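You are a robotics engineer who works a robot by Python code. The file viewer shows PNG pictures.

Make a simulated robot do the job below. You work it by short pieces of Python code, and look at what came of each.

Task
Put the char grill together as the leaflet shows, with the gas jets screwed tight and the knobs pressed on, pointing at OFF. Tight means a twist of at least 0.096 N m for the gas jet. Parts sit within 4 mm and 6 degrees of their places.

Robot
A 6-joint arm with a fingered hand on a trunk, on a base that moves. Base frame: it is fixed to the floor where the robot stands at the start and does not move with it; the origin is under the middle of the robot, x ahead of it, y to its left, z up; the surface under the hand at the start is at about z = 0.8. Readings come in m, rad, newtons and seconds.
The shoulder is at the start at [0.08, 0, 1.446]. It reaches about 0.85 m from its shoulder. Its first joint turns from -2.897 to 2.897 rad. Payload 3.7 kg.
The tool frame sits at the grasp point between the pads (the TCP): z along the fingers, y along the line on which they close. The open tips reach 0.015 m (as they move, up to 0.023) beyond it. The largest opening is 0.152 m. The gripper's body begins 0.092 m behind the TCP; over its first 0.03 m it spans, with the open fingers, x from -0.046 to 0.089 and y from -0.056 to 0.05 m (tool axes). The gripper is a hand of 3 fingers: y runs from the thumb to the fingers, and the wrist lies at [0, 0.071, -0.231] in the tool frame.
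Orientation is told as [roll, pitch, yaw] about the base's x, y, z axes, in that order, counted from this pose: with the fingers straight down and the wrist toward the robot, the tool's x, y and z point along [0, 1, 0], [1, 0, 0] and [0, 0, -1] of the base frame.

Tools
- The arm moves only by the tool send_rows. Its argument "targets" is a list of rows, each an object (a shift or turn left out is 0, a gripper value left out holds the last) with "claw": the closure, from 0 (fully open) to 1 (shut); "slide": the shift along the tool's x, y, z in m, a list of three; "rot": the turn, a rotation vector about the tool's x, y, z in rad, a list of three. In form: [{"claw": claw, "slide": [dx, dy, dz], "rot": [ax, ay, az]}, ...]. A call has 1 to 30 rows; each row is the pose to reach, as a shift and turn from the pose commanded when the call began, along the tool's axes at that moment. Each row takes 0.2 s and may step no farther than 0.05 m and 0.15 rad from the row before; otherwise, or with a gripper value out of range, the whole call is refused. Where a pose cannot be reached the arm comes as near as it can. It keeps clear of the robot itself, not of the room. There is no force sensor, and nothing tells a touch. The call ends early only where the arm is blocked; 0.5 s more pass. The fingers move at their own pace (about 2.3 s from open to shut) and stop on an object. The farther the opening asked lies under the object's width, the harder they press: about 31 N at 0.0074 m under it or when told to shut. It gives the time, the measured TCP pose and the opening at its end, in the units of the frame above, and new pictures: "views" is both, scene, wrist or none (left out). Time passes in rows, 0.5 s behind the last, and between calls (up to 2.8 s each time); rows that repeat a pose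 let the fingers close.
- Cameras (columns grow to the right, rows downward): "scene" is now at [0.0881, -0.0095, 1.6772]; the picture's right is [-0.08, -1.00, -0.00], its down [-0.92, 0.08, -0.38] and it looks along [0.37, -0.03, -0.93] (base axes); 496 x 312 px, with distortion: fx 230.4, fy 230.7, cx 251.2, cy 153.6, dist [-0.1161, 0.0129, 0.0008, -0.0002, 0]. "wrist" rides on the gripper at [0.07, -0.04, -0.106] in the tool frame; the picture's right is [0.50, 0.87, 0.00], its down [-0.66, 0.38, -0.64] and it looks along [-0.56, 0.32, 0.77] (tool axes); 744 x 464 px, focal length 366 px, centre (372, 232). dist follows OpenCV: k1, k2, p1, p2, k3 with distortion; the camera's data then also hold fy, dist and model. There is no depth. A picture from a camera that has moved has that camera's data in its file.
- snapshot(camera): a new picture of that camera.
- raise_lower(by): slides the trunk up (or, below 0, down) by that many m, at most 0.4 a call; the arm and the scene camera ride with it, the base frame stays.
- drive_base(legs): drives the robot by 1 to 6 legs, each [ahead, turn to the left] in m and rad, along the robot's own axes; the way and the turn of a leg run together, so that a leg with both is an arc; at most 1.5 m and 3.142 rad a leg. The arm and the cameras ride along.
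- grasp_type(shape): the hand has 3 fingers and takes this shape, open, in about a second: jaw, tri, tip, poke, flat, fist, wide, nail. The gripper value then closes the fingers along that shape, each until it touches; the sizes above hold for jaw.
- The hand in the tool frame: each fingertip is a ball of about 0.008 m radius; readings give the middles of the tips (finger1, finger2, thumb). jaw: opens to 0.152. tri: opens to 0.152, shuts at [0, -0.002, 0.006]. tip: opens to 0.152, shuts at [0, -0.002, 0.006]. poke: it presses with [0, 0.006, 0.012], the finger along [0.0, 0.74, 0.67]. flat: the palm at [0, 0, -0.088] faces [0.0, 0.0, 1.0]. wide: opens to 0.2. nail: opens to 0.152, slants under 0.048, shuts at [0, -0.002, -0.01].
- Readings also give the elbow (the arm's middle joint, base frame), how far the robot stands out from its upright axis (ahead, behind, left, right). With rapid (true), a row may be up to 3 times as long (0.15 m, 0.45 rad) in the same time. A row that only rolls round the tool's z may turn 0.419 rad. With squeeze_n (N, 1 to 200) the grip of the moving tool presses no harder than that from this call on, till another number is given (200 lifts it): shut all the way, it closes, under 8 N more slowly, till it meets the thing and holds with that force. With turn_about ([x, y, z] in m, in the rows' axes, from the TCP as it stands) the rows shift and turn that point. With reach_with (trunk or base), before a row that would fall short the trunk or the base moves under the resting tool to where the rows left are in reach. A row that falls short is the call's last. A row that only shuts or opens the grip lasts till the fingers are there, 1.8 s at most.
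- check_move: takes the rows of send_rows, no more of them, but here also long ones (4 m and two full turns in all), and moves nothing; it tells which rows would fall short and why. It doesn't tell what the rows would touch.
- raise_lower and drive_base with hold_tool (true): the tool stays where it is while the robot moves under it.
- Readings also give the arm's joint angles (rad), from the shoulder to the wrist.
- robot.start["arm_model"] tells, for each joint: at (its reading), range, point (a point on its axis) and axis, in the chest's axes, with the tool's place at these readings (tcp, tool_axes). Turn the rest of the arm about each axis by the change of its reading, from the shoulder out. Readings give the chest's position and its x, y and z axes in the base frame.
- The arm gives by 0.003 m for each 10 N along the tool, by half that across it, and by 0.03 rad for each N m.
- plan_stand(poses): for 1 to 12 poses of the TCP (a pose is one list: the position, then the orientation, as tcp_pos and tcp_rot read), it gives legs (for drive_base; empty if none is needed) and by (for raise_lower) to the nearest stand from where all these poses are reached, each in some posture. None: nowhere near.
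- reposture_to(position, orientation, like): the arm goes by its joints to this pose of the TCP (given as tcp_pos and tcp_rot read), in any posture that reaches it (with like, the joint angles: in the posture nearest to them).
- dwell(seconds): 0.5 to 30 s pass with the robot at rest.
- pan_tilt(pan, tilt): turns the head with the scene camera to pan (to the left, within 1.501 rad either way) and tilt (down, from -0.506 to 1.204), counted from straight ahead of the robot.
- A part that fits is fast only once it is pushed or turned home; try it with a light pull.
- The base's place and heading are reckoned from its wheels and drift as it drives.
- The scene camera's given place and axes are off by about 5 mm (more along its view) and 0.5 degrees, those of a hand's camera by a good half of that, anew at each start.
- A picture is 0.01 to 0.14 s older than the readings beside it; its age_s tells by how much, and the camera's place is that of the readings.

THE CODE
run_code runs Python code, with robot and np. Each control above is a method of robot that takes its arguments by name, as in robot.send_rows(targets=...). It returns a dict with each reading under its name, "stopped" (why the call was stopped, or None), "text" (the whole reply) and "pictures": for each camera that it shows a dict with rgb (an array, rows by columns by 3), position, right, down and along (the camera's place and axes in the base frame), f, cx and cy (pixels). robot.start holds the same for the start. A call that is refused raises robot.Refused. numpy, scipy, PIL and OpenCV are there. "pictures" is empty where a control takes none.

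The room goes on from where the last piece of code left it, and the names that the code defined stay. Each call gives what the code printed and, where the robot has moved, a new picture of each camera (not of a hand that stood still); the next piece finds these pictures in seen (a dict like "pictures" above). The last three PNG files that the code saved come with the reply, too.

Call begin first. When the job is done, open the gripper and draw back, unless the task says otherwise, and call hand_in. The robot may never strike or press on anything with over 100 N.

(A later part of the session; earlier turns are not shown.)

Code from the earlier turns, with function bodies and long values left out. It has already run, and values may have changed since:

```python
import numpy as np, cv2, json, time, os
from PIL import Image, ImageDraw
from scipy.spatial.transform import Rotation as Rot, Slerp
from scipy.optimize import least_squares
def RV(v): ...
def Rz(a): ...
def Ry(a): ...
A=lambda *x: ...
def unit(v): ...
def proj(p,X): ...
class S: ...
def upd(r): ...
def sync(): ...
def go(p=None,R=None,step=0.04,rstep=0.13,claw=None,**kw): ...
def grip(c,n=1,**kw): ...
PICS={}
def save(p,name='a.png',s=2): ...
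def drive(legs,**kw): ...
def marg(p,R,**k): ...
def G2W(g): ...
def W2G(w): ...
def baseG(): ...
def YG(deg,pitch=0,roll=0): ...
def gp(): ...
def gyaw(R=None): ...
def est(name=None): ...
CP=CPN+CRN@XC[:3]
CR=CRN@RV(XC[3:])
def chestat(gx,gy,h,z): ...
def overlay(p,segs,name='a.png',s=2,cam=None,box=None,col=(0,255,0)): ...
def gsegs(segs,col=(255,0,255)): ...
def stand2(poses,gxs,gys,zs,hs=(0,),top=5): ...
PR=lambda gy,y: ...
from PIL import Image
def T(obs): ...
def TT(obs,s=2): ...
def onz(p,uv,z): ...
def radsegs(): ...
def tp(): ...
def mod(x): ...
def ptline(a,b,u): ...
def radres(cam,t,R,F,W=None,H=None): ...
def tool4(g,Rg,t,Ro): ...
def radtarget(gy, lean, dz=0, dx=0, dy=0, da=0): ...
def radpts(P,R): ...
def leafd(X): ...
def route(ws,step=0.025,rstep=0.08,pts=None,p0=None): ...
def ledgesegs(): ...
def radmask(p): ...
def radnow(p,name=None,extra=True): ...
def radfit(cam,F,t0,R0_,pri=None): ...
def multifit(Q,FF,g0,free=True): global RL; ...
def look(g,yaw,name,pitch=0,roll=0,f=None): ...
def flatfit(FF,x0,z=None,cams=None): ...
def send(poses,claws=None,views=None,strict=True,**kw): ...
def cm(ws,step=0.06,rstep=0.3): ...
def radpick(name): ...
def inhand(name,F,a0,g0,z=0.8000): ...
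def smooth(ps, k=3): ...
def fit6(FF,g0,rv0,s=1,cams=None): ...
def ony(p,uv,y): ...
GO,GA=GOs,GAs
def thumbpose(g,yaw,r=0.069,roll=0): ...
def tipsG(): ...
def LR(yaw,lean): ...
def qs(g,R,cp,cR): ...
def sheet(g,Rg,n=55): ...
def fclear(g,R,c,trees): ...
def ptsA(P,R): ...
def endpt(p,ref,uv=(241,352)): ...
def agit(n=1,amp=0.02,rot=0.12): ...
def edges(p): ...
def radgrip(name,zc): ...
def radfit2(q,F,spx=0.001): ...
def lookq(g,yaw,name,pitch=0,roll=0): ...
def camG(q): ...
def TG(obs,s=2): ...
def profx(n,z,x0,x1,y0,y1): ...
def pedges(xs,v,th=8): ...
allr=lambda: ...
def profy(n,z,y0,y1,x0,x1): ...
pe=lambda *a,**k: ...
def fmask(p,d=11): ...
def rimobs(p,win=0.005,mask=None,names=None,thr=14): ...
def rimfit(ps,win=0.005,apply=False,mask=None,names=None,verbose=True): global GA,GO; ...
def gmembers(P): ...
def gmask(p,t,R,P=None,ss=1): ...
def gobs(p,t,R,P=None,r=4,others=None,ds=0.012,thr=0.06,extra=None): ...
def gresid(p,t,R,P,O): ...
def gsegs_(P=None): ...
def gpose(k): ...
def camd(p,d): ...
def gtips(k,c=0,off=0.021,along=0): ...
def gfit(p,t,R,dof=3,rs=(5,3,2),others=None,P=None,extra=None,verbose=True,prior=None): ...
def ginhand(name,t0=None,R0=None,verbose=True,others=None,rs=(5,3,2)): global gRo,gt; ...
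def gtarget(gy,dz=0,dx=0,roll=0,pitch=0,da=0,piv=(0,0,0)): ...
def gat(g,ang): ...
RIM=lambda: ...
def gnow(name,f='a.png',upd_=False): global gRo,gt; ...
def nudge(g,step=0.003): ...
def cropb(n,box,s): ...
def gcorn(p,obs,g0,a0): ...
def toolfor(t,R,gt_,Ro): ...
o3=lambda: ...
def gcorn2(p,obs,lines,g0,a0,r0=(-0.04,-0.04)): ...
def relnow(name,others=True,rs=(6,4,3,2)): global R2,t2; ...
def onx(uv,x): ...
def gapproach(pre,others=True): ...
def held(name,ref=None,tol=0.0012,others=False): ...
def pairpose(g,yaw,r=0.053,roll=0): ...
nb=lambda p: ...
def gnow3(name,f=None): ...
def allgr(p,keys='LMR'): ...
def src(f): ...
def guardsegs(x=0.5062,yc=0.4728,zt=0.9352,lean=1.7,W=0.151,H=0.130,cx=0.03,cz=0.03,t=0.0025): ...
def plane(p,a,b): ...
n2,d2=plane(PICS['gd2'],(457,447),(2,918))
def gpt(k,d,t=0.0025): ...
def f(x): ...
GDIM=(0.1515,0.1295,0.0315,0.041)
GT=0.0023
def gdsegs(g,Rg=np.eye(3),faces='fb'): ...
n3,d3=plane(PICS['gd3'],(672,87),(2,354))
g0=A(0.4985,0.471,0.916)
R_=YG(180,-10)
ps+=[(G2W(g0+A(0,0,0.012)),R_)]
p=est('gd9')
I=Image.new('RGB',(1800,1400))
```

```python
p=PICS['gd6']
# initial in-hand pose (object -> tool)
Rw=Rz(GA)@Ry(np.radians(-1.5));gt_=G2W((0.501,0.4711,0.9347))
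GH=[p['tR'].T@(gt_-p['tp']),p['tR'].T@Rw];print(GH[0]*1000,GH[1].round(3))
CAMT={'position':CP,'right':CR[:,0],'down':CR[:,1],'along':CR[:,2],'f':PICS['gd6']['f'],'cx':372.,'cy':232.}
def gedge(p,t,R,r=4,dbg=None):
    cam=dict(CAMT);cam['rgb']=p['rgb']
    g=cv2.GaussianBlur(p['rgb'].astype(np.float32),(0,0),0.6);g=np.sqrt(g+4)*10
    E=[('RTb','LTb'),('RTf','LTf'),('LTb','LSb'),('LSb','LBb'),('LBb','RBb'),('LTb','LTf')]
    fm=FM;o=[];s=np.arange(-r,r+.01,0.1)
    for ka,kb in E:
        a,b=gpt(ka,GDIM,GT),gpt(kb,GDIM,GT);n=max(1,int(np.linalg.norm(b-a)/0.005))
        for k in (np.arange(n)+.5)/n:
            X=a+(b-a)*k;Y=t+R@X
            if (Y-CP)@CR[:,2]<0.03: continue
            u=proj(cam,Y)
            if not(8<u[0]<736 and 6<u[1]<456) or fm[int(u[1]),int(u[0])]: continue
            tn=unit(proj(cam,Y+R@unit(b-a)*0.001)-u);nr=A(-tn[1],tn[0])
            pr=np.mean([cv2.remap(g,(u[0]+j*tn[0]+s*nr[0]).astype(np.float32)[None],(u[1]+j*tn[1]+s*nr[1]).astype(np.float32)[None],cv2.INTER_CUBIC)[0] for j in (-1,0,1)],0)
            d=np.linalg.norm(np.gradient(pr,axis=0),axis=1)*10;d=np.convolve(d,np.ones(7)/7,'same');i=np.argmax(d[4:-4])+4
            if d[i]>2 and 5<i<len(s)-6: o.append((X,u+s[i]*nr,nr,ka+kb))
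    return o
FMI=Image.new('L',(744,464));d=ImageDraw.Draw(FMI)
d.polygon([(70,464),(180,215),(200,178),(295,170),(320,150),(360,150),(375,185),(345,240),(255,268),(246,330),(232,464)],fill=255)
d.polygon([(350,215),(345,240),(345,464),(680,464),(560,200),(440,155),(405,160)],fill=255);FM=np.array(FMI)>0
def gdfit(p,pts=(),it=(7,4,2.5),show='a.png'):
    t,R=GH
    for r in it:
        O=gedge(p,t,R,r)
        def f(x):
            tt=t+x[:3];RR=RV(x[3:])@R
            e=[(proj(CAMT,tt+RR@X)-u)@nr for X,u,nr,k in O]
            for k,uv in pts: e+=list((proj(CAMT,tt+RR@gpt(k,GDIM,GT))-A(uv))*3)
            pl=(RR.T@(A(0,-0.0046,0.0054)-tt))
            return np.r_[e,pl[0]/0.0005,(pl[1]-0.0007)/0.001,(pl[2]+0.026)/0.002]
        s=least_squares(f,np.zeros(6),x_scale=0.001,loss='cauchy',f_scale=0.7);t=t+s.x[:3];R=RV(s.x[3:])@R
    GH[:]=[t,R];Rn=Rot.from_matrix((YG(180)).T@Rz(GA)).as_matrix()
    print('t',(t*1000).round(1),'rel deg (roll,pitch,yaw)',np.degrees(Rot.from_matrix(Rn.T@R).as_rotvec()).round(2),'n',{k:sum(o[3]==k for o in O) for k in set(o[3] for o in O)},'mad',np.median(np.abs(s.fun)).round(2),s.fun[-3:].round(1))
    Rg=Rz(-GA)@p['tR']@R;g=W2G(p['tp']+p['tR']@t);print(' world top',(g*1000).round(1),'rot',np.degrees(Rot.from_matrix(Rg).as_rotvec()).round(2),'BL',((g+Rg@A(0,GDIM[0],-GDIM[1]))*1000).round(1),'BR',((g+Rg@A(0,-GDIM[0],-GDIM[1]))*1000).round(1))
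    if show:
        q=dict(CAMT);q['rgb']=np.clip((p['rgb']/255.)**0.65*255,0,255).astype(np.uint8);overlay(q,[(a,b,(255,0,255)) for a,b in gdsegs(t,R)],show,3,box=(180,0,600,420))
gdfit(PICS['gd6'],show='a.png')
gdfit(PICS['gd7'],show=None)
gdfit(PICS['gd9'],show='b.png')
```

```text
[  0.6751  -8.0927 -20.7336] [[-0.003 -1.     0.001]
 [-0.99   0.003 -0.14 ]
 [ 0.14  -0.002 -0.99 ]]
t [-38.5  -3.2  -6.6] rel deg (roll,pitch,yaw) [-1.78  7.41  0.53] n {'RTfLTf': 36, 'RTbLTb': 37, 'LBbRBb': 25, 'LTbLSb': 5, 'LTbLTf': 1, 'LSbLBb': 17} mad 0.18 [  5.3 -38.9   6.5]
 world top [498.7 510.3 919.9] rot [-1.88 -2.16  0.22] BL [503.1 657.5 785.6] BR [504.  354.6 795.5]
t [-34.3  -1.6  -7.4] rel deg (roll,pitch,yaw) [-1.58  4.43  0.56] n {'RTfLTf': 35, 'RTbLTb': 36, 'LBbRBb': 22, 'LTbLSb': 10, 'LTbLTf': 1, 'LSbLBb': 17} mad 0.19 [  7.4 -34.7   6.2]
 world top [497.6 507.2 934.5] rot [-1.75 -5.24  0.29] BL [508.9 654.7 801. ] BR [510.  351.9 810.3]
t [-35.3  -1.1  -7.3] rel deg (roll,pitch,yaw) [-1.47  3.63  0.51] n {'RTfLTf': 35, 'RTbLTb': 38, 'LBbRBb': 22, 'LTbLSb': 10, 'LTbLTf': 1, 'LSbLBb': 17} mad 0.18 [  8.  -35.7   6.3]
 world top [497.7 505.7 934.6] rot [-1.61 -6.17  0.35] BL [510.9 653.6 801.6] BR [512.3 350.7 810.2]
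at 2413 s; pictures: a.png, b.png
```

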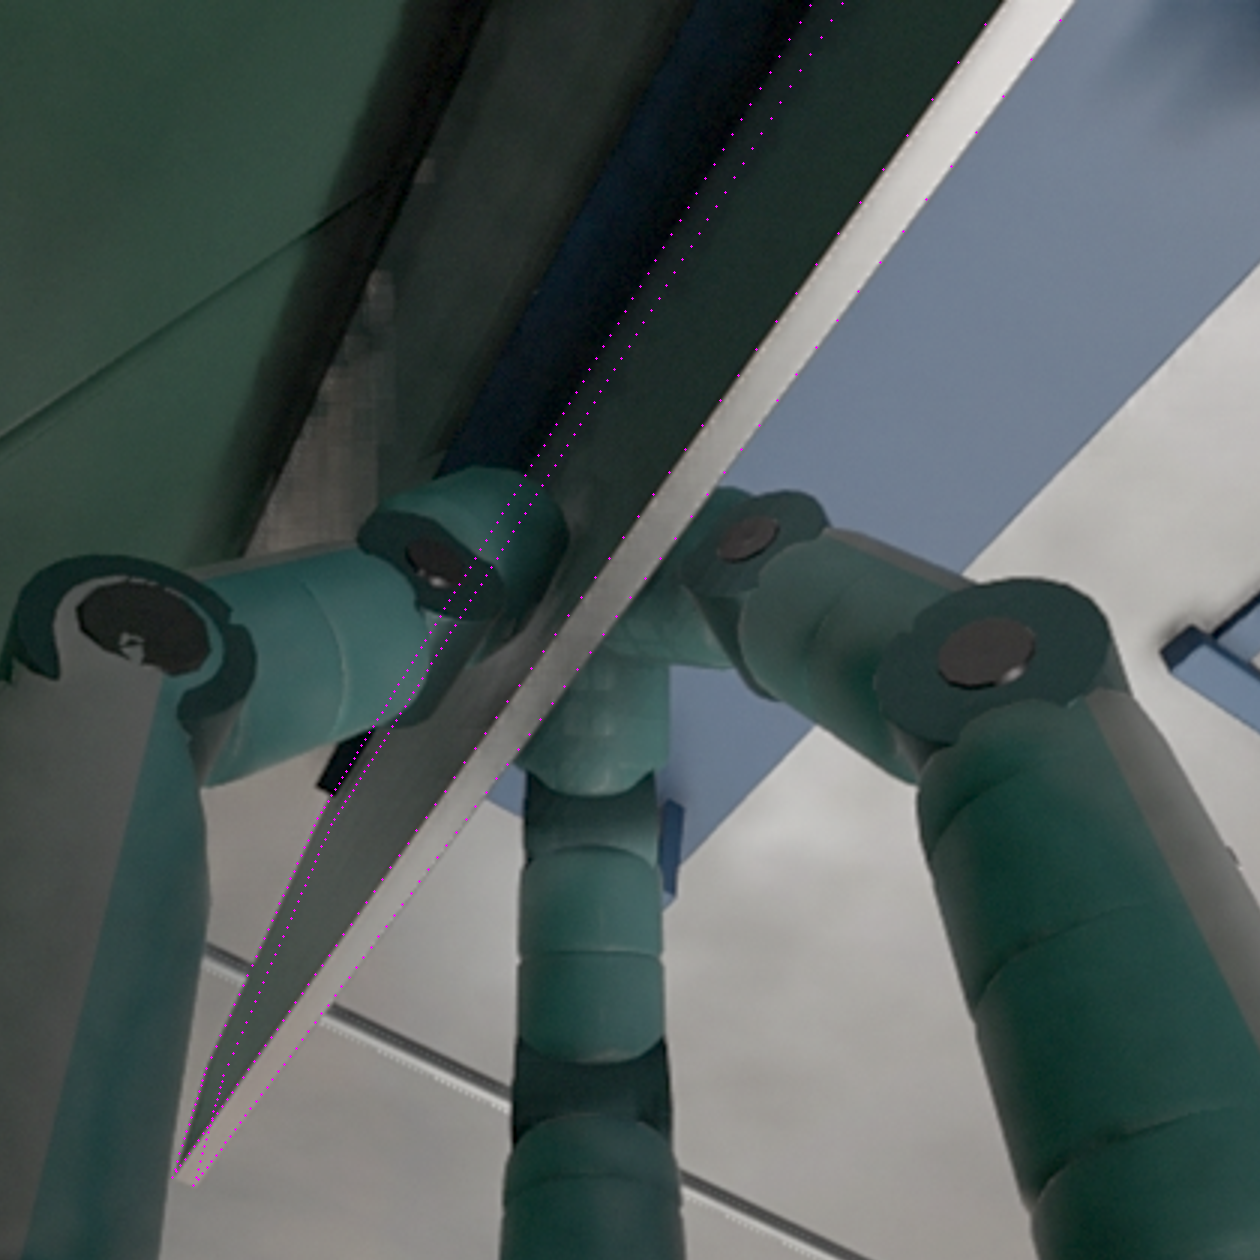

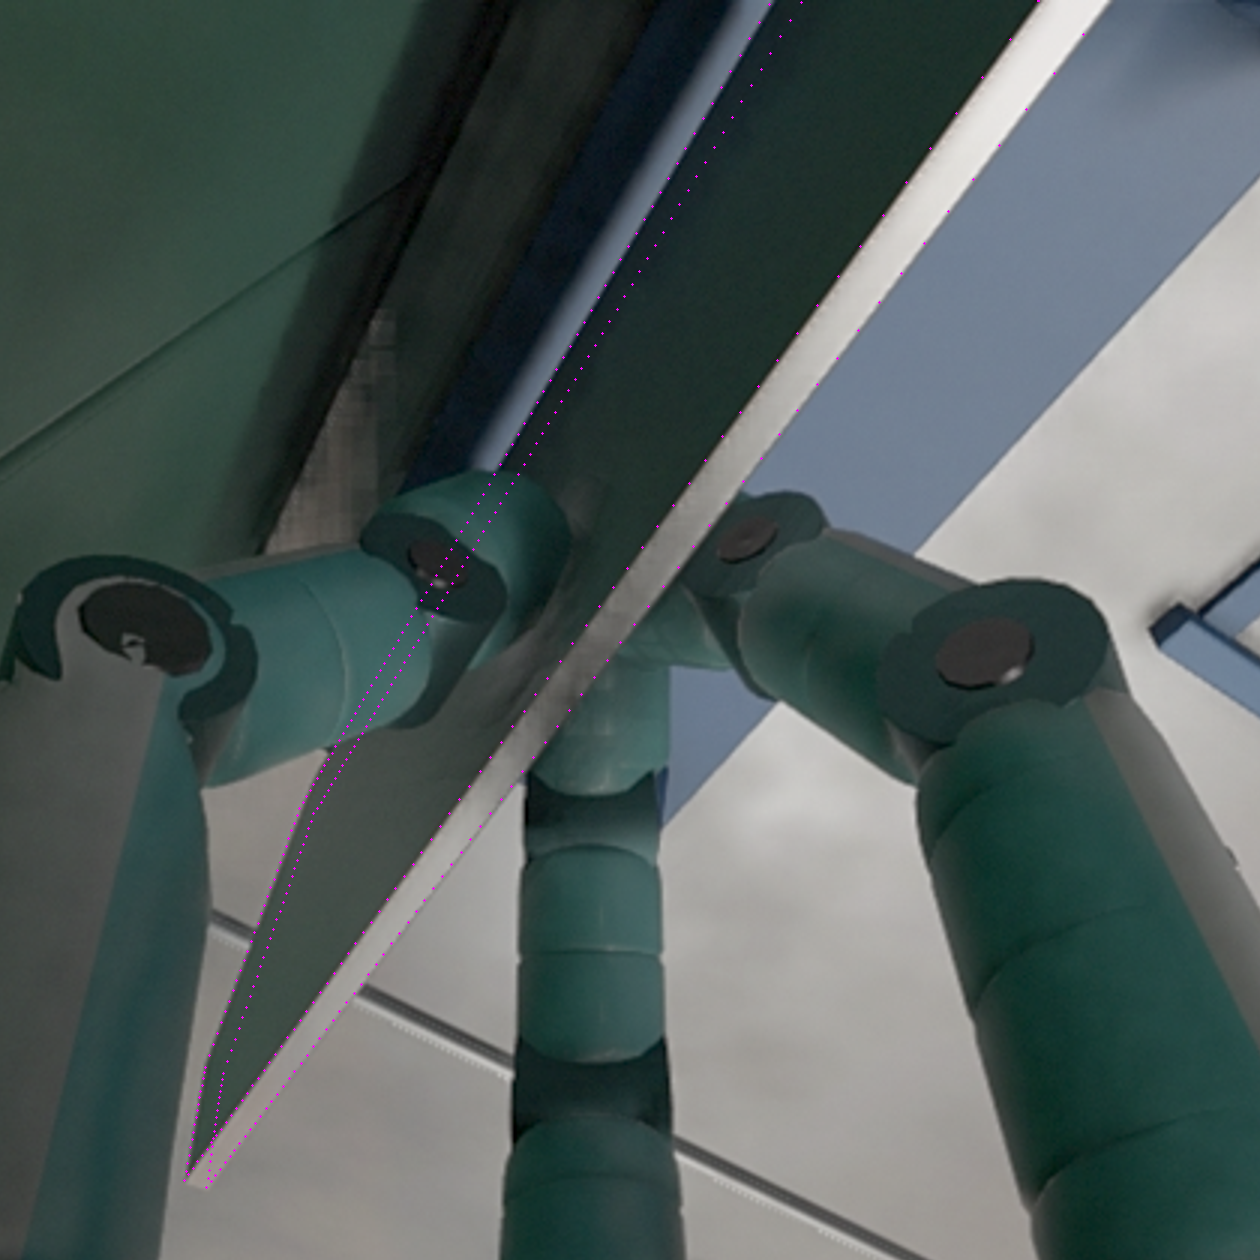

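```python
GT=0.0025
PIN=[0.0007,-0.0262]
def gdfit(p,pts=(),it=(7,4,2.5),show='a.png',pw=1.0):
    t,R=GH
    for r in it:
        O=gedge(p,t,R,r);w=np.ones(len(O));x=np.zeros(6)
        w0=np.array([3. if o[3]=='LTbLTf' else 1. for o in O])
        def f(x):
            tt=t+x[:3];RR=RV(x[3:])@R
            e=list(np.array([(proj(CAMT,tt+RR@X)-u)@nr for X,u,nr,k in O])*w*w0*0.5)
            for k,uv in pts: e+=list((proj(CAMT,tt+RR@gpt(k,GDIM,GT))-A(uv))*3)
            pl=(RR.T@(A(0,-0.0046,0.0054)-tt))
            return np.r_[e,pl[0]/0.001,(pl[1]-PIN[0])/0.0004*pw,(pl[2]-PIN[1])/0.0005*pw]
        for j in range(3):
            s=least_squares(f,x,x_scale=0.001);x=s.x;e=s.fun[:len(O)]/w/w0/0.5;w=1/np.sqrt(1+(e/0.7)**2)
        t=t+x[:3];R=RV(x[3:])@R
    GH[:]=[t,R];Rn=(YG(180)).T@Rz(GA)
    print('t',(t*1000).round(1),'rel deg (roll,pitch,yaw)',np.degrees(Rot.from_matrix(Rn.T@R).as_rotvec()).round(2),'n',len(O),'end',sum(o[3]=='LTbLTf' for o in O),'mad',np.median(np.abs(e)).round(2),s.fun[-3:].round(1))
    gdw(p)
    if show:
        q=dict(CAMT);q['rgb']=np.clip((p['rgb']/255.)**0.65*255,0,255).astype(np.uint8);overlay(q,[(a,b,(255,0,255)) for a,b in gdsegs(t,R)],show,3,box=(180,0,600,420))
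def gdw(p=None):
    t,R=GH;P,Rt=(S.p,S.R) if p is None else (p['tp'],p['tR'])
    Rg=Rz(-GA)@Rt@R;g=W2G(P+Rt@t);print(' world top',(g*1000).round(1),'rot',np.degrees(Rot.from_matrix(Rg).as_rotvec()).round(2),'BL',((g+Rg@A(0,GDIM[0],-GDIM[1]))*1000).round(1),'BR',((g+Rg@A(0,-GDIM[0],-GDIM[1]))*1000).round(1))
    return g,Rg
p=PICS['gd6'];GH=[p['tR'].T@(gt_-p['tp']),p['tR'].T@Rw]
print(GH[1].T@(A(0,-0.0046,0.0054)-GH[0]))
gdfit(PICS['gd6'],show=None)
gdfit(PICS['gd7'],show=None)
gdfit(PICS['gd9'],show='b.png')
```

```text
[ 0.0002  0.0006 -0.0264]
t [  0.8  -8.  -20.6] rel deg (roll,pitch,yaw) [ 0.32  8.06 -0.05] n 81 end 1 mad 0.14 [ 0.3 -0.  -0.1]
 world top [500.9 470.9 934.6] rot [ 0.25 -1.51 -0.19] BL [504.8 623.  805.8] BR [503.9 320.  804.4]
t [  0.8  -7.  -20.6] rel deg (roll,pitch,yaw) [0.21 5.55 0.23] n 93 end 1 mad 0.41 [0.2 0.  0.2]
 world top [500.6 472.1 948.4] rot [ 0.06 -4.12  0.11] BL [509.6 623.8 819.4] BR [510.2 320.8 819.1]
t [  0.9  -6.4 -20.6] rel deg (roll,pitch,yaw) [0.47 4.74 0.08] n 86 end 1 mad 0.32 [0.4 0.1 0.3]
 world top [500.6 469.5 948.6] rot [ 0.36 -5.05  0.09] BL [511.7 621.8 820.6] BR [512.3 318.8 818.7]
at 2413 s; pictures: b.png
```

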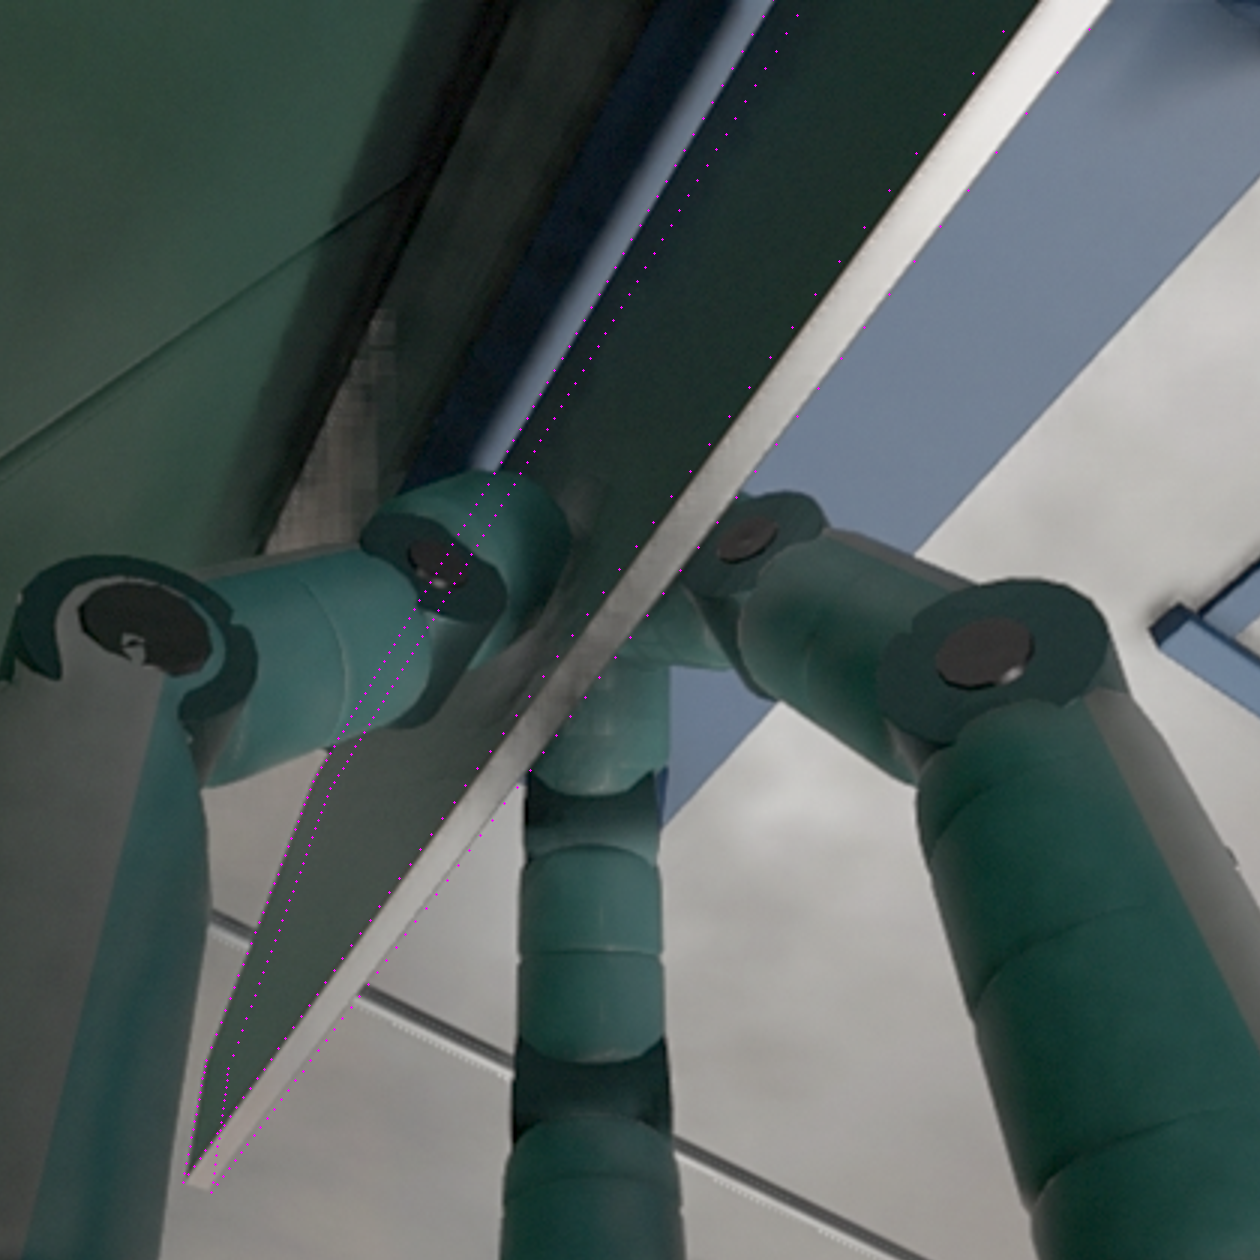

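```python
GT=0.002
gdfit(PICS['gd9'],show=None)
for n,uv in (('gd5',(1345/2,91/2)),('gd6',(1327/2,73/2)),('gd9',(636,26))): print(n,(onz(PICS[n],uv,0.85)*1000).round(1))
ps=route([(G2W((0.496,0.471,0.945)),YG(180,-9)),(G2W((0.494,0.471,0.980)),YG(180,-8))],step=0.005,rstep=0.02)
send(ps);print(gp(),tp());p=est('gd10');gdfit(p,it=(10,6,3,2.5))
```

```text
t [  0.8  -6.5 -20.8] rel deg (roll,pitch,yaw) [ 0.26  4.57 -0.08] n 107 end 1 mad 0.12 [ 0.2 -0.1 -0.2]
 world top [500.7 469.6 948.9] rot [ 0.16 -5.22 -0.09] BL [512.7 621.5 820.4] BR [512.3 318.5 819.5]
gd5 [431.  374.2 850. ]
gd6 [430.9 374.6 850. ]
gd9 [438.2 373.8 850. ]
ok True n 12 marg 0.19 env (-0.032, 'rack') leaf None
[494.1 471.2 980.5] ([[5.1, 3.4, 5.5], [-5.4, 2.7, 5.0], [0.4, -10.8, 5.8]], 2.9)
t [  0.8  -5.  -20.9] rel deg (roll,pitch,yaw) [ 0.2   1.89 -0.12] n 104 end 1 mad 0.16 [ 0.4 -0.1 -0.3]
 world top [ 495.6  470.4 1001.5] rot [ 0.19 -6.1  -0.12] BL [509.7 622.3 873.2] BR [509.1 319.3 872.2]
at 2416 s; pictures: scene, wrist, a.png
```

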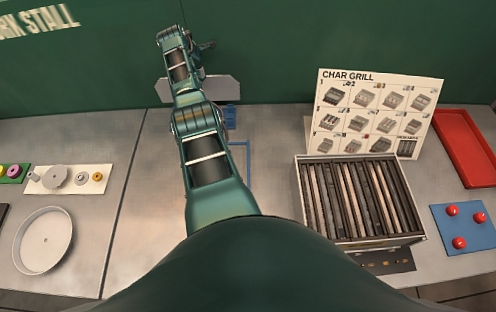

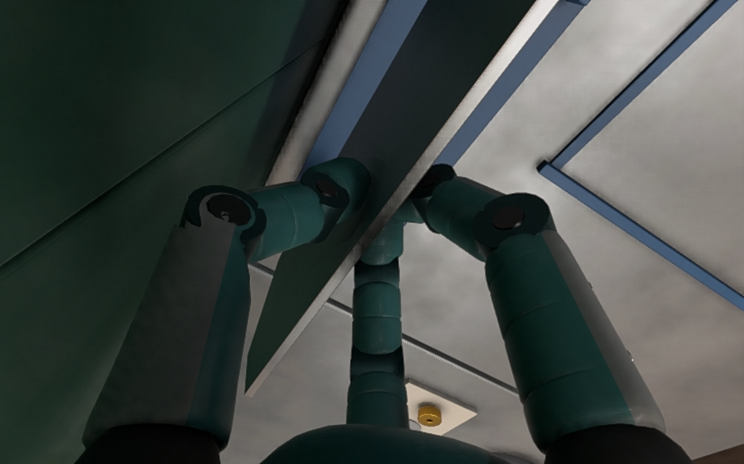

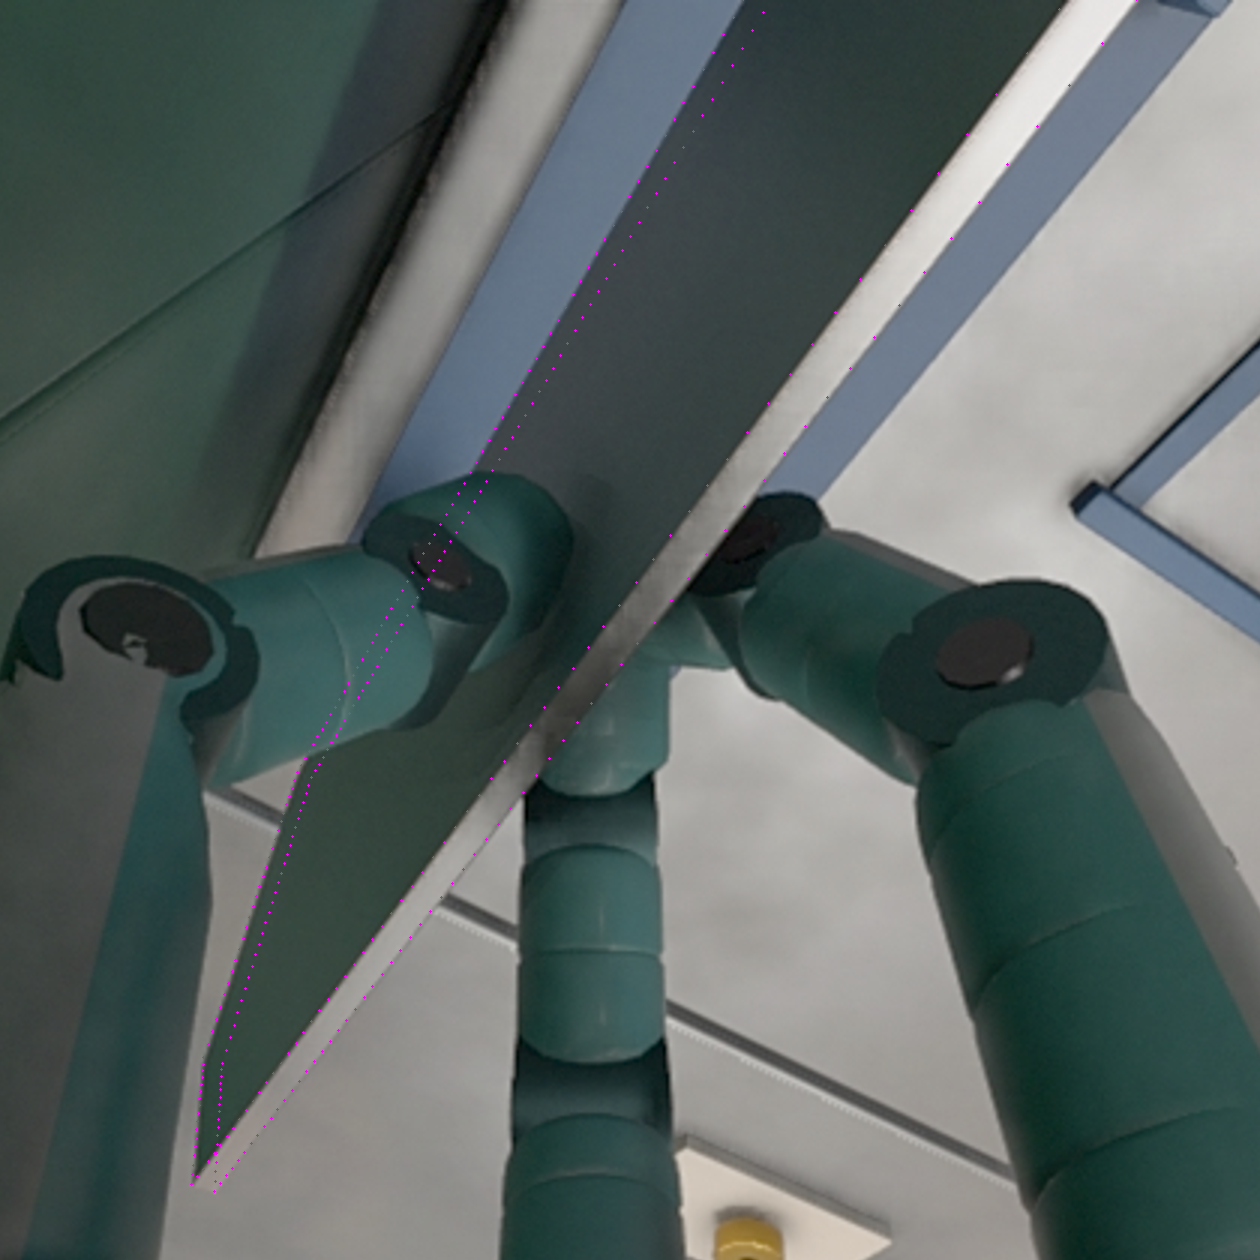

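```python
ws=[(G2W((0.46,0.471,0.995)),YG(180,-7)),(G2W((0.36,0.471,1.0)),YG(178,-6))]
ps=route(ws,step=0.015,rstep=0.03);print(cm(ws)[:200])
if ps: send(ps);print(gp(),tp(),S.q);p=est('gd11');gdfit(p,show=None)
P=[((0.2,0,1.07),180,-2),((0.2,0,0.99),180,-2)]
print(stand2(P,[-0.28,-0.32,-0.36,-0.4],[-0.1,-0.15,-0.2,-0.25,-0.3,-0.35],[1.4,1.47],hs=(0,-0.5,-0.8,-1.2,-1.57),top=14))
```

```text
ok True n 10 marg 0.14 env (0.019, 'back') leaf None
every row is in reach
fingertips at the last pose, as now bent (base frame): [[0.582, 0.422, 0.994], [0.58, 0.432, 0.994], [0.594, 0.43, 0.995]]
[361.  472.8 999.8] ([[5.1, 3.4, 5.5], [-5.4, 2.7, 5.0], [0.4, -10.8, 5.8]], 3.0) [-0.426  0.785  0.     1.62  -0.304 -1.646 -2.852]
t [  0.8  -4.8 -20.9] rel deg (roll,pitch,yaw) [ 0.31  1.43 -0.17] n 104 end 1 mad 0.18 [ 0.5 -0.  -0.1]
 world top [ 363.2  471.7 1020.9] rot [ 0.47 -4.63 -2.28] BL [379.6 623.9 893.3] BR [367.7 321.1 890.4]
[(0.66, -0.32, -0.35, 1.47, -0.5), (0.64, -0.28, -0.35, 1.47, -0.8), (0.63, -0.28, -0.3, 1.47, -1.2), (0.59, -0.28, -0.35, 1.4, -1.2), (0.59, -0.32, -0.3, 1.47, -0.8), (0.59, -0.32, -0.35, 1.4, -0.8), (0.58, -0.36, -0.35, 1.4, -0.5), (0.57, -0.28, -0.35, 1.47, -0.5), (0.57, -0.32, -0.35, 1.47, 0), (0.57, -0.36, -0.35, 1.47, 0), (0.56, -0.28, -0.3, 1.47, -0.8), (0.55, -0.36, -0.3, 1.47, -0.5), (0.54, -0.32, -0.3, 1.47, -0.5), (0.54, -0.32, -0.3, 1.4, -1.2)]
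at 2419 s; pictures: scene, wrist
```

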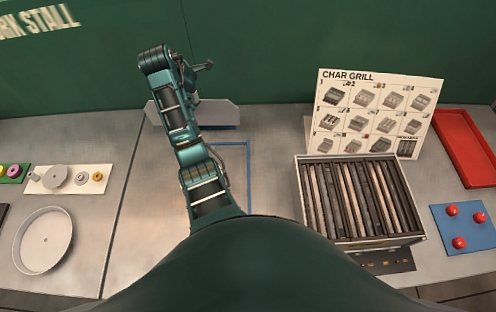

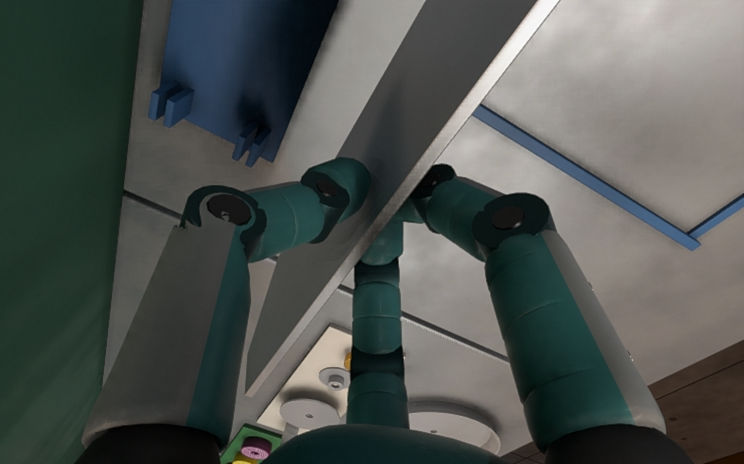

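```python
ws=[(G2W((0.27,0.50,1.01)),YG(172,-3))]
ps=route(ws,step=0.015,rstep=0.03);print(cm(ws)[:200])
send(ps);print(gp(),tp(),S.q)
r=robot.raise_lower(by=0.20,hold_tool=True);upd(r);sync();print(r['text'][:900]);print(gp(),tp(),S.q,S.cp)
for hs in ((0,-0.4,-0.8,-1.2,-1.57),(0,0.4,0.8,1.2,1.57)):
    for g in ((0.10,0.50,1.065),(0.06,0.50,1.065)):
        o=[]
        for h in hs:
            cp,cR=chestat(-0.39,0.30,h,1.468);o.append(round(marg(G2W(g),YG(172,-2),cp=cp,cR=cR),2))
        print(hs[-1],g,o)
```

```text
ok True n 7 marg 0.08 env (0.063, 'rack') leaf None
every row is in reach
fingertips at the last pose, as now bent (base frame): [[0.487, 0.428, 1.004], [0.485, 0.438, 1.004], [0.5, 0.435, 1.004]]
[ 269.6  500.9 1010.1] ([[5.1, 3.4, 5.5], [-5.4, 2.7, 5.0], [0.4, -10.8, 5.8]], 3.0) [-0.578  0.71   0.     1.887 -0.478 -1.932 -2.775]
time: 2424.0
tcp_pos: [0.4886, 0.4315, 1.0091]
tcp_rot: [-0.007, 0.048, -3.034]
width: 0.003
shape: jaw
fingertips: [[0.0051, 0.0034, 0.0055], [-0.0054, 0.0027, 0.005], [0.0004, -0.0108, 0.0058]]
joint angles: [-0.576, 0.387, 0.0, 1.607, -0.45, -1.393, -2.51]
elbow: [0.2295, 0.2432, 1.164]
trunk travel left (down, up): [-0.826, 0.014]
robot x, y, heading: [0.0385, 0.1095, 0.216]
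stands out: [0.567, 0.268, 0.304, 0.304]
chest position: [0.0396, 0.1084, 1.4638]
chest axes: [[0.9758, 0.2188, -0.0004], [-0.2188, 0.9758, -0.0003], [0.0004, 0.0004, 1.0]]
head pan, tilt: [0.0, 1.002]
[ 269.1  498.3 1009.1] ([[5.1, 3.4, 5.5], [-5.4, 2.7, 5.0], [0.4, -10.8, 5.8]], 3.0) [-0.576  0.387  0.     1.607 -0.45  -1.393 -2.51 ] [0.0396 0.1084 1.4638]
-1.57 (0.1, 0.5, 1.065) [np.float64(0.4), np.float64(0.42), np.float64(0.46), np.float64(0.53), np.float64(0.57)]
-1.57 (0.06, 0.5, 1.065) [np.float64(0.34), np.float64(0.35), np.float64(0.38), np.float64(0.44), np.float64(0.51)]
1.57 (0.1, 0.5, 1.065) [np.float64(0.4), np.float64(0.34), np.float64(0.29), np.float64(0.25), np.float64(0.24)]
1.57 (0.06, 0.5, 1.065) [np.float64(0.34), np.float64(0.35), np.float64(0.3), np.float64(0.26), np.float64(0.24)]
at 2424 s; pictures: scene, wrist
```

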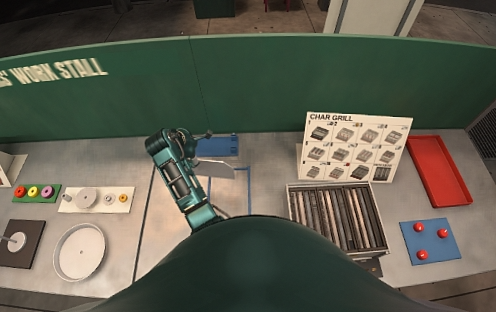

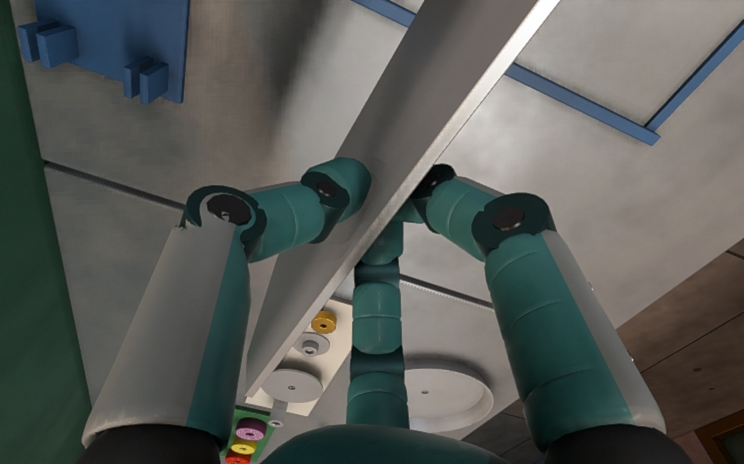

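```python
r=drive([[-0.15,0]]);print(r.get('stopped'),baseG(),gp(),tp(),S.cp)
p=est('gd12');gdfit(p,show=None)
ws=[(G2W((0.10,0.50,1.02)),YG(170,-2))]
ps=route(ws,step=0.012,rstep=0.03);send(ps)
h=baseG()[2]
r=drive([[0,float(np.pi/2-h)]],hold_tool=True);print(r.get('stopped'),baseG(),gp(),gyaw(),tp(),S.q,S.cp)
p=est('gd13');gdfit(p,show=None)
```

```text
base [-0.1088  0.0738  0.224 ] None
None [-0.3983  0.2997 -0.0262] [ 117.3  502.2 1011.1] ([[5.1, 3.4, 5.5], [-5.4, 2.7, 5.0], [0.4, -10.8, 5.8]], 3.0) [-0.1107  0.0748  1.4636]
t [  0.9  -4.6 -20.8] rel deg (roll,pitch,yaw) [ 0.41  1.03 -0.23] n 98 end 1 mad 0.19 [ 0.5 -0.   0. ]
 world top [ 120.6  501.6 1032.1] rot [ 0.64 -1.88 -8.44] BL [147.2 652.6 904.7] BR [102.8 352.9 900.6]
ok True n 2 marg 0.49 env (0.173, 'left') leaf None
base [-0.107   0.0759  1.836 ] None
None [-0.396   0.3013  1.5858] [  96.5  510.8 1019.4] 171.25583095098884 ([[5.1, 3.4, 5.5], [-5.4, 2.7, 5.0], [0.4, -10.8, 5.8]], 3.0) [ 1.262  0.469  0.     1.513 -0.316 -1.318 -2.691] [-0.1081  0.076   1.4635]
t [  0.9  -4.6 -20.8] rel deg (roll,pitch,yaw) [ 0.43  0.81 -0.23] n 97 end 1 mad 0.12 [0.4 0.  0. ]
 world top [ 100.5  509.2 1040.5] rot [ 0.8  -1.23 -8.95] BL [126.9 660.4 913.4] BR [ 79.8 361.1 908.7]
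at 2440 s; pictures: scene, wrist
```

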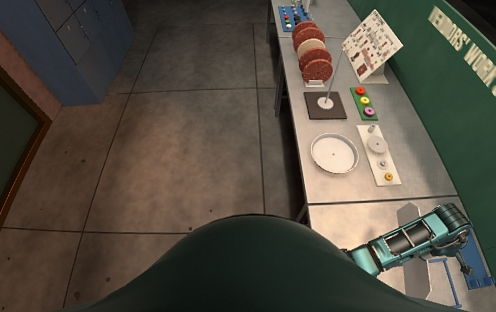

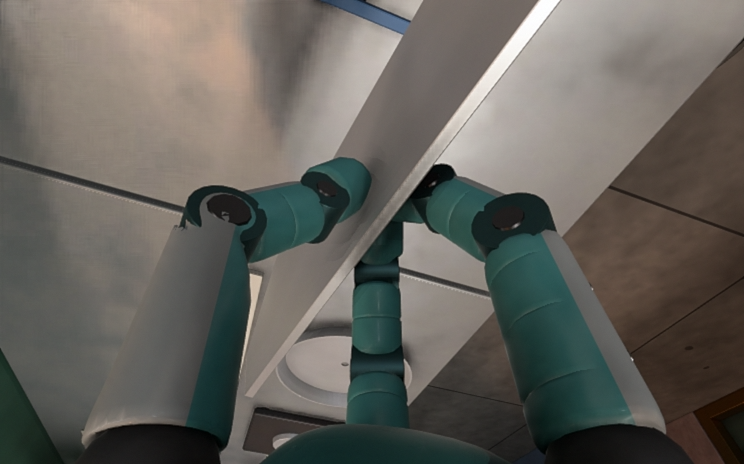

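```python
ps=route([(G2W((0.09,0.51,1.078)),YG(171,-1))],step=0.012,rstep=0.03);send(ps);gdw()
r=drive([[-0.30,0]]);print(r.get('stopped'),baseG(),gp(),tp());p=est('gd14');gdfit(p,show=None);save(p,'a.png',1)
if tp()[1]>2 and not r.get('stopped'):
    r=drive([[-0.30,0]]);print(r.get('stopped'),baseG(),gp(),tp());p=est('gd15');gdfit(p,show=None)
    overlay(p,RIM(),'b.png',2)
```

```text
ok True n 5 marg 0.25 env (0.189, 'left') leaf None
 world top [  93.3  505.8 1099.3] rot [ 0.87 -0.4  -9.02] BL [118.1 657.3 972.1] BR [ 70.6 358.1 967.4]
base [-0.0327 -0.2157  1.836 ] None
None [-0.3962  0.0004  1.5858] [  92.9  209.5 1077.1] ([[5.1, 3.4, 5.5], [-5.4, 2.7, 5.0], [0.4, -10.8, 5.8]], 3.0)
t [  0.9  -4.5 -20.9] rel deg (roll,pitch,yaw) [ 0.48  0.76 -0.21] n 94 end 1 mad 0.18 [ 0.4 -0.  -0.1]
 world top [  96.3  208.  1098.7] rot [ 0.71 -0.39 -8.83] BL [120.6 359.2 971.2] BR [ 74.1  59.8 967.3]
base [ 0.0487 -0.5099  1.844 ] None
None [-0.3902 -0.3048  1.5938] [  96.6  -97.9 1079.2] ([[5.1, 3.4, 5.5], [-5.4, 2.7, 5.0], [0.4, -10.8, 5.8]], 3.0)
t [  0.8  -4.5 -20.8] rel deg (roll,pitch,yaw) [ 0.33  0.63 -0.22] n 101 end 1 mad 0.22 [ 0.4 -0.  -0. ]
 world top [ 100.3  -99.1 1099.6] rot [ 0.65 -0.52 -8.8 ] BL [124.8  52.  972. ] BR [  78.4 -247.5  968.3]
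at 2447 s; pictures: scene, wrist, a.png, b.png
```

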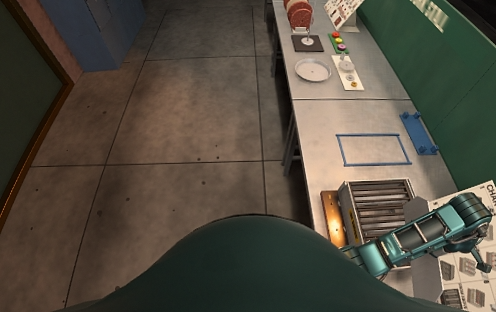

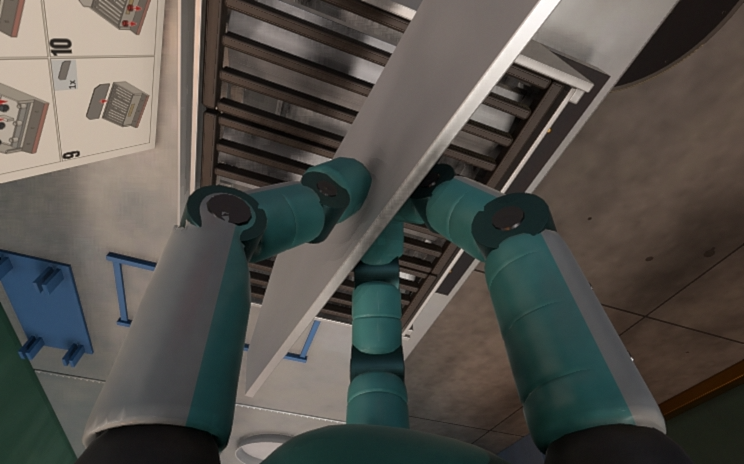

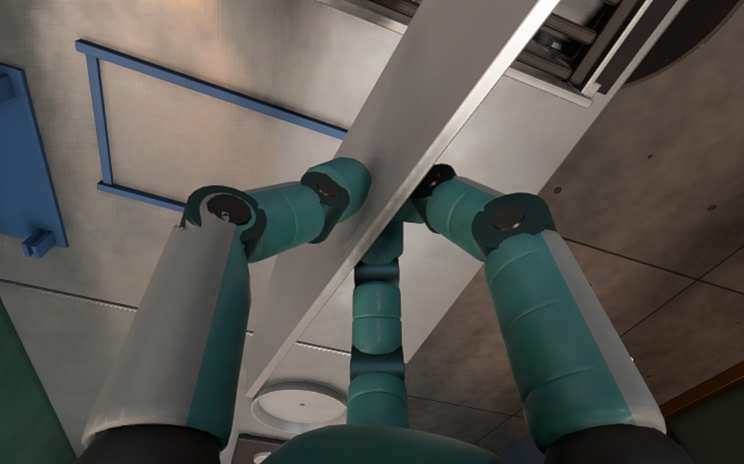

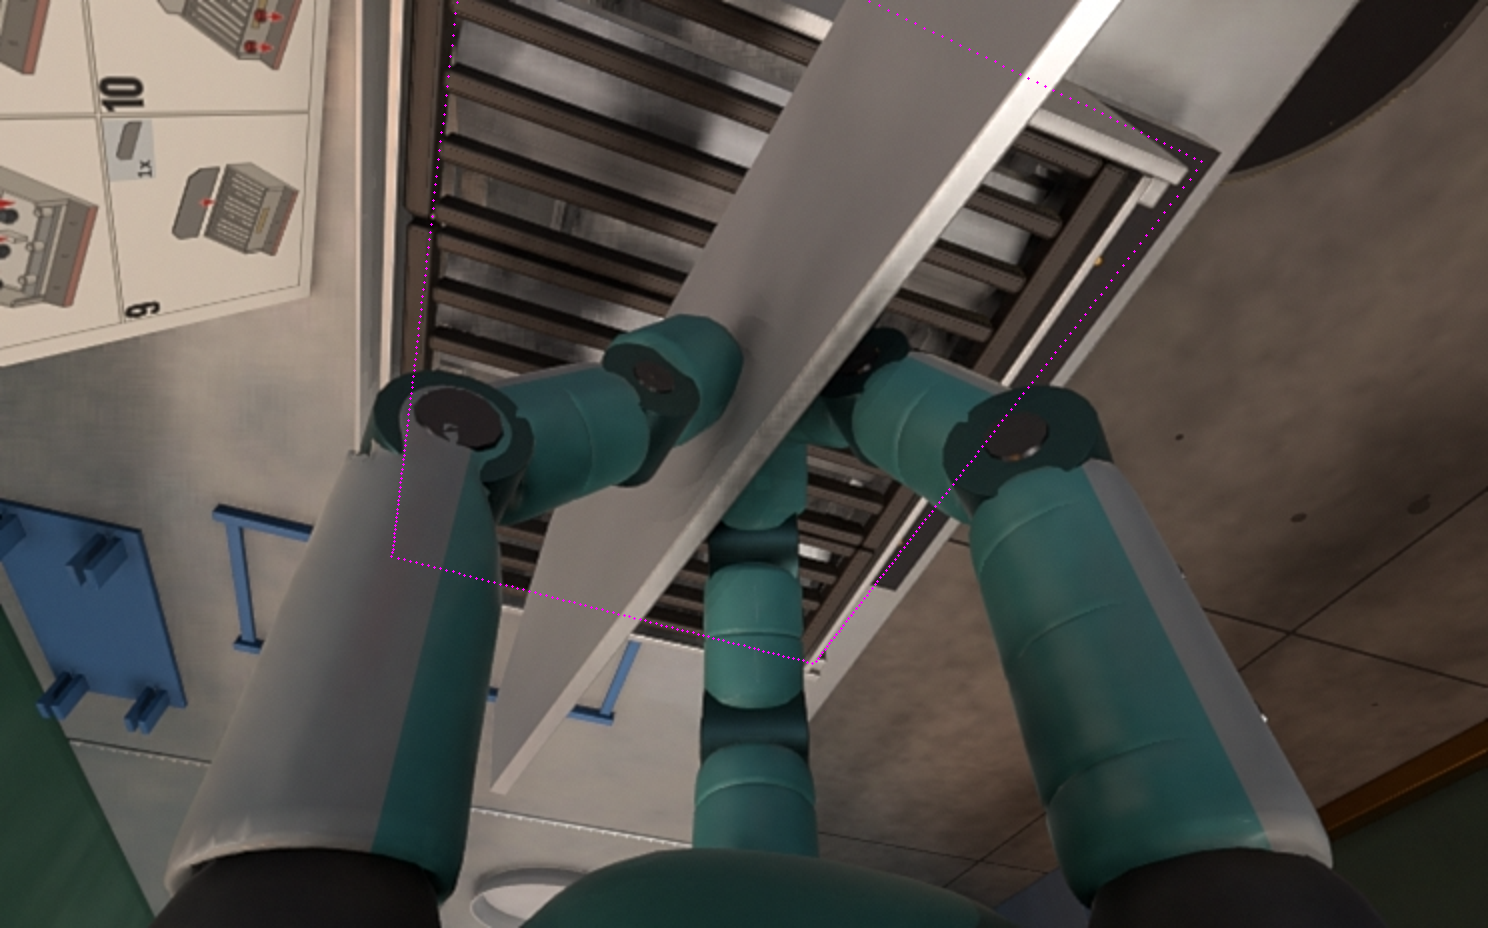

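```python
h=baseG()[2]
r=drive([[0,float(-h)]],hold_tool=True);print(r.get('stopped'),baseG(),gp(),gyaw(),tp(),S.q)
if not r.get('stopped'):
    r=drive([[0.045,0]],hold_tool=True);print(r.get('stopped'),baseG(),gp(),gyaw(),tp(),S.q,S.cp)
p=est('gd16');gdfit(p,show=None);overlay(p,RIM(),'b.png',2)
```

```text
base [ 0.0486 -0.5092  0.19  ] None
None [-0.3901 -0.3041 -0.0602] [ 107.5 -124.3 1078.8] 168.10456307776928 ([[5.1, 3.4, 5.5], [-5.4, 2.7, 5.0], [0.4, -10.8, 5.8]], 3.0) [-0.592  0.429  0.     1.836 -0.454 -1.677 -2.59 ]
base [ 0.0912 -0.5016  0.182 ] None
None [-0.347  -0.3073 -0.0682] [ 106.  -123.7 1078.2] 167.98997151874312 ([[5.1, 3.4, 5.5], [-5.4, 2.7, 5.0], [0.4, -10.8, 5.8]], 3.0) [-0.661  0.339  0.     1.99  -0.497 -1.759 -2.573] [ 0.0922 -0.5013  1.4633]
t [  0.9  -4.5 -20.8] rel deg (roll,pitch,yaw) [ 0.35  0.57 -0.2 ] n 103 end 1 mad 0.2 [ 0.3  0.  -0. ]
 world top [ 109.7 -125.8 1099.1] rot [  0.69  -0.47 -12.2 ] BL [142.9  23.7 971.6] BR [  78.9 -272.5  967.7]
at 2462 s; pictures: scene, wrist, b.png
```

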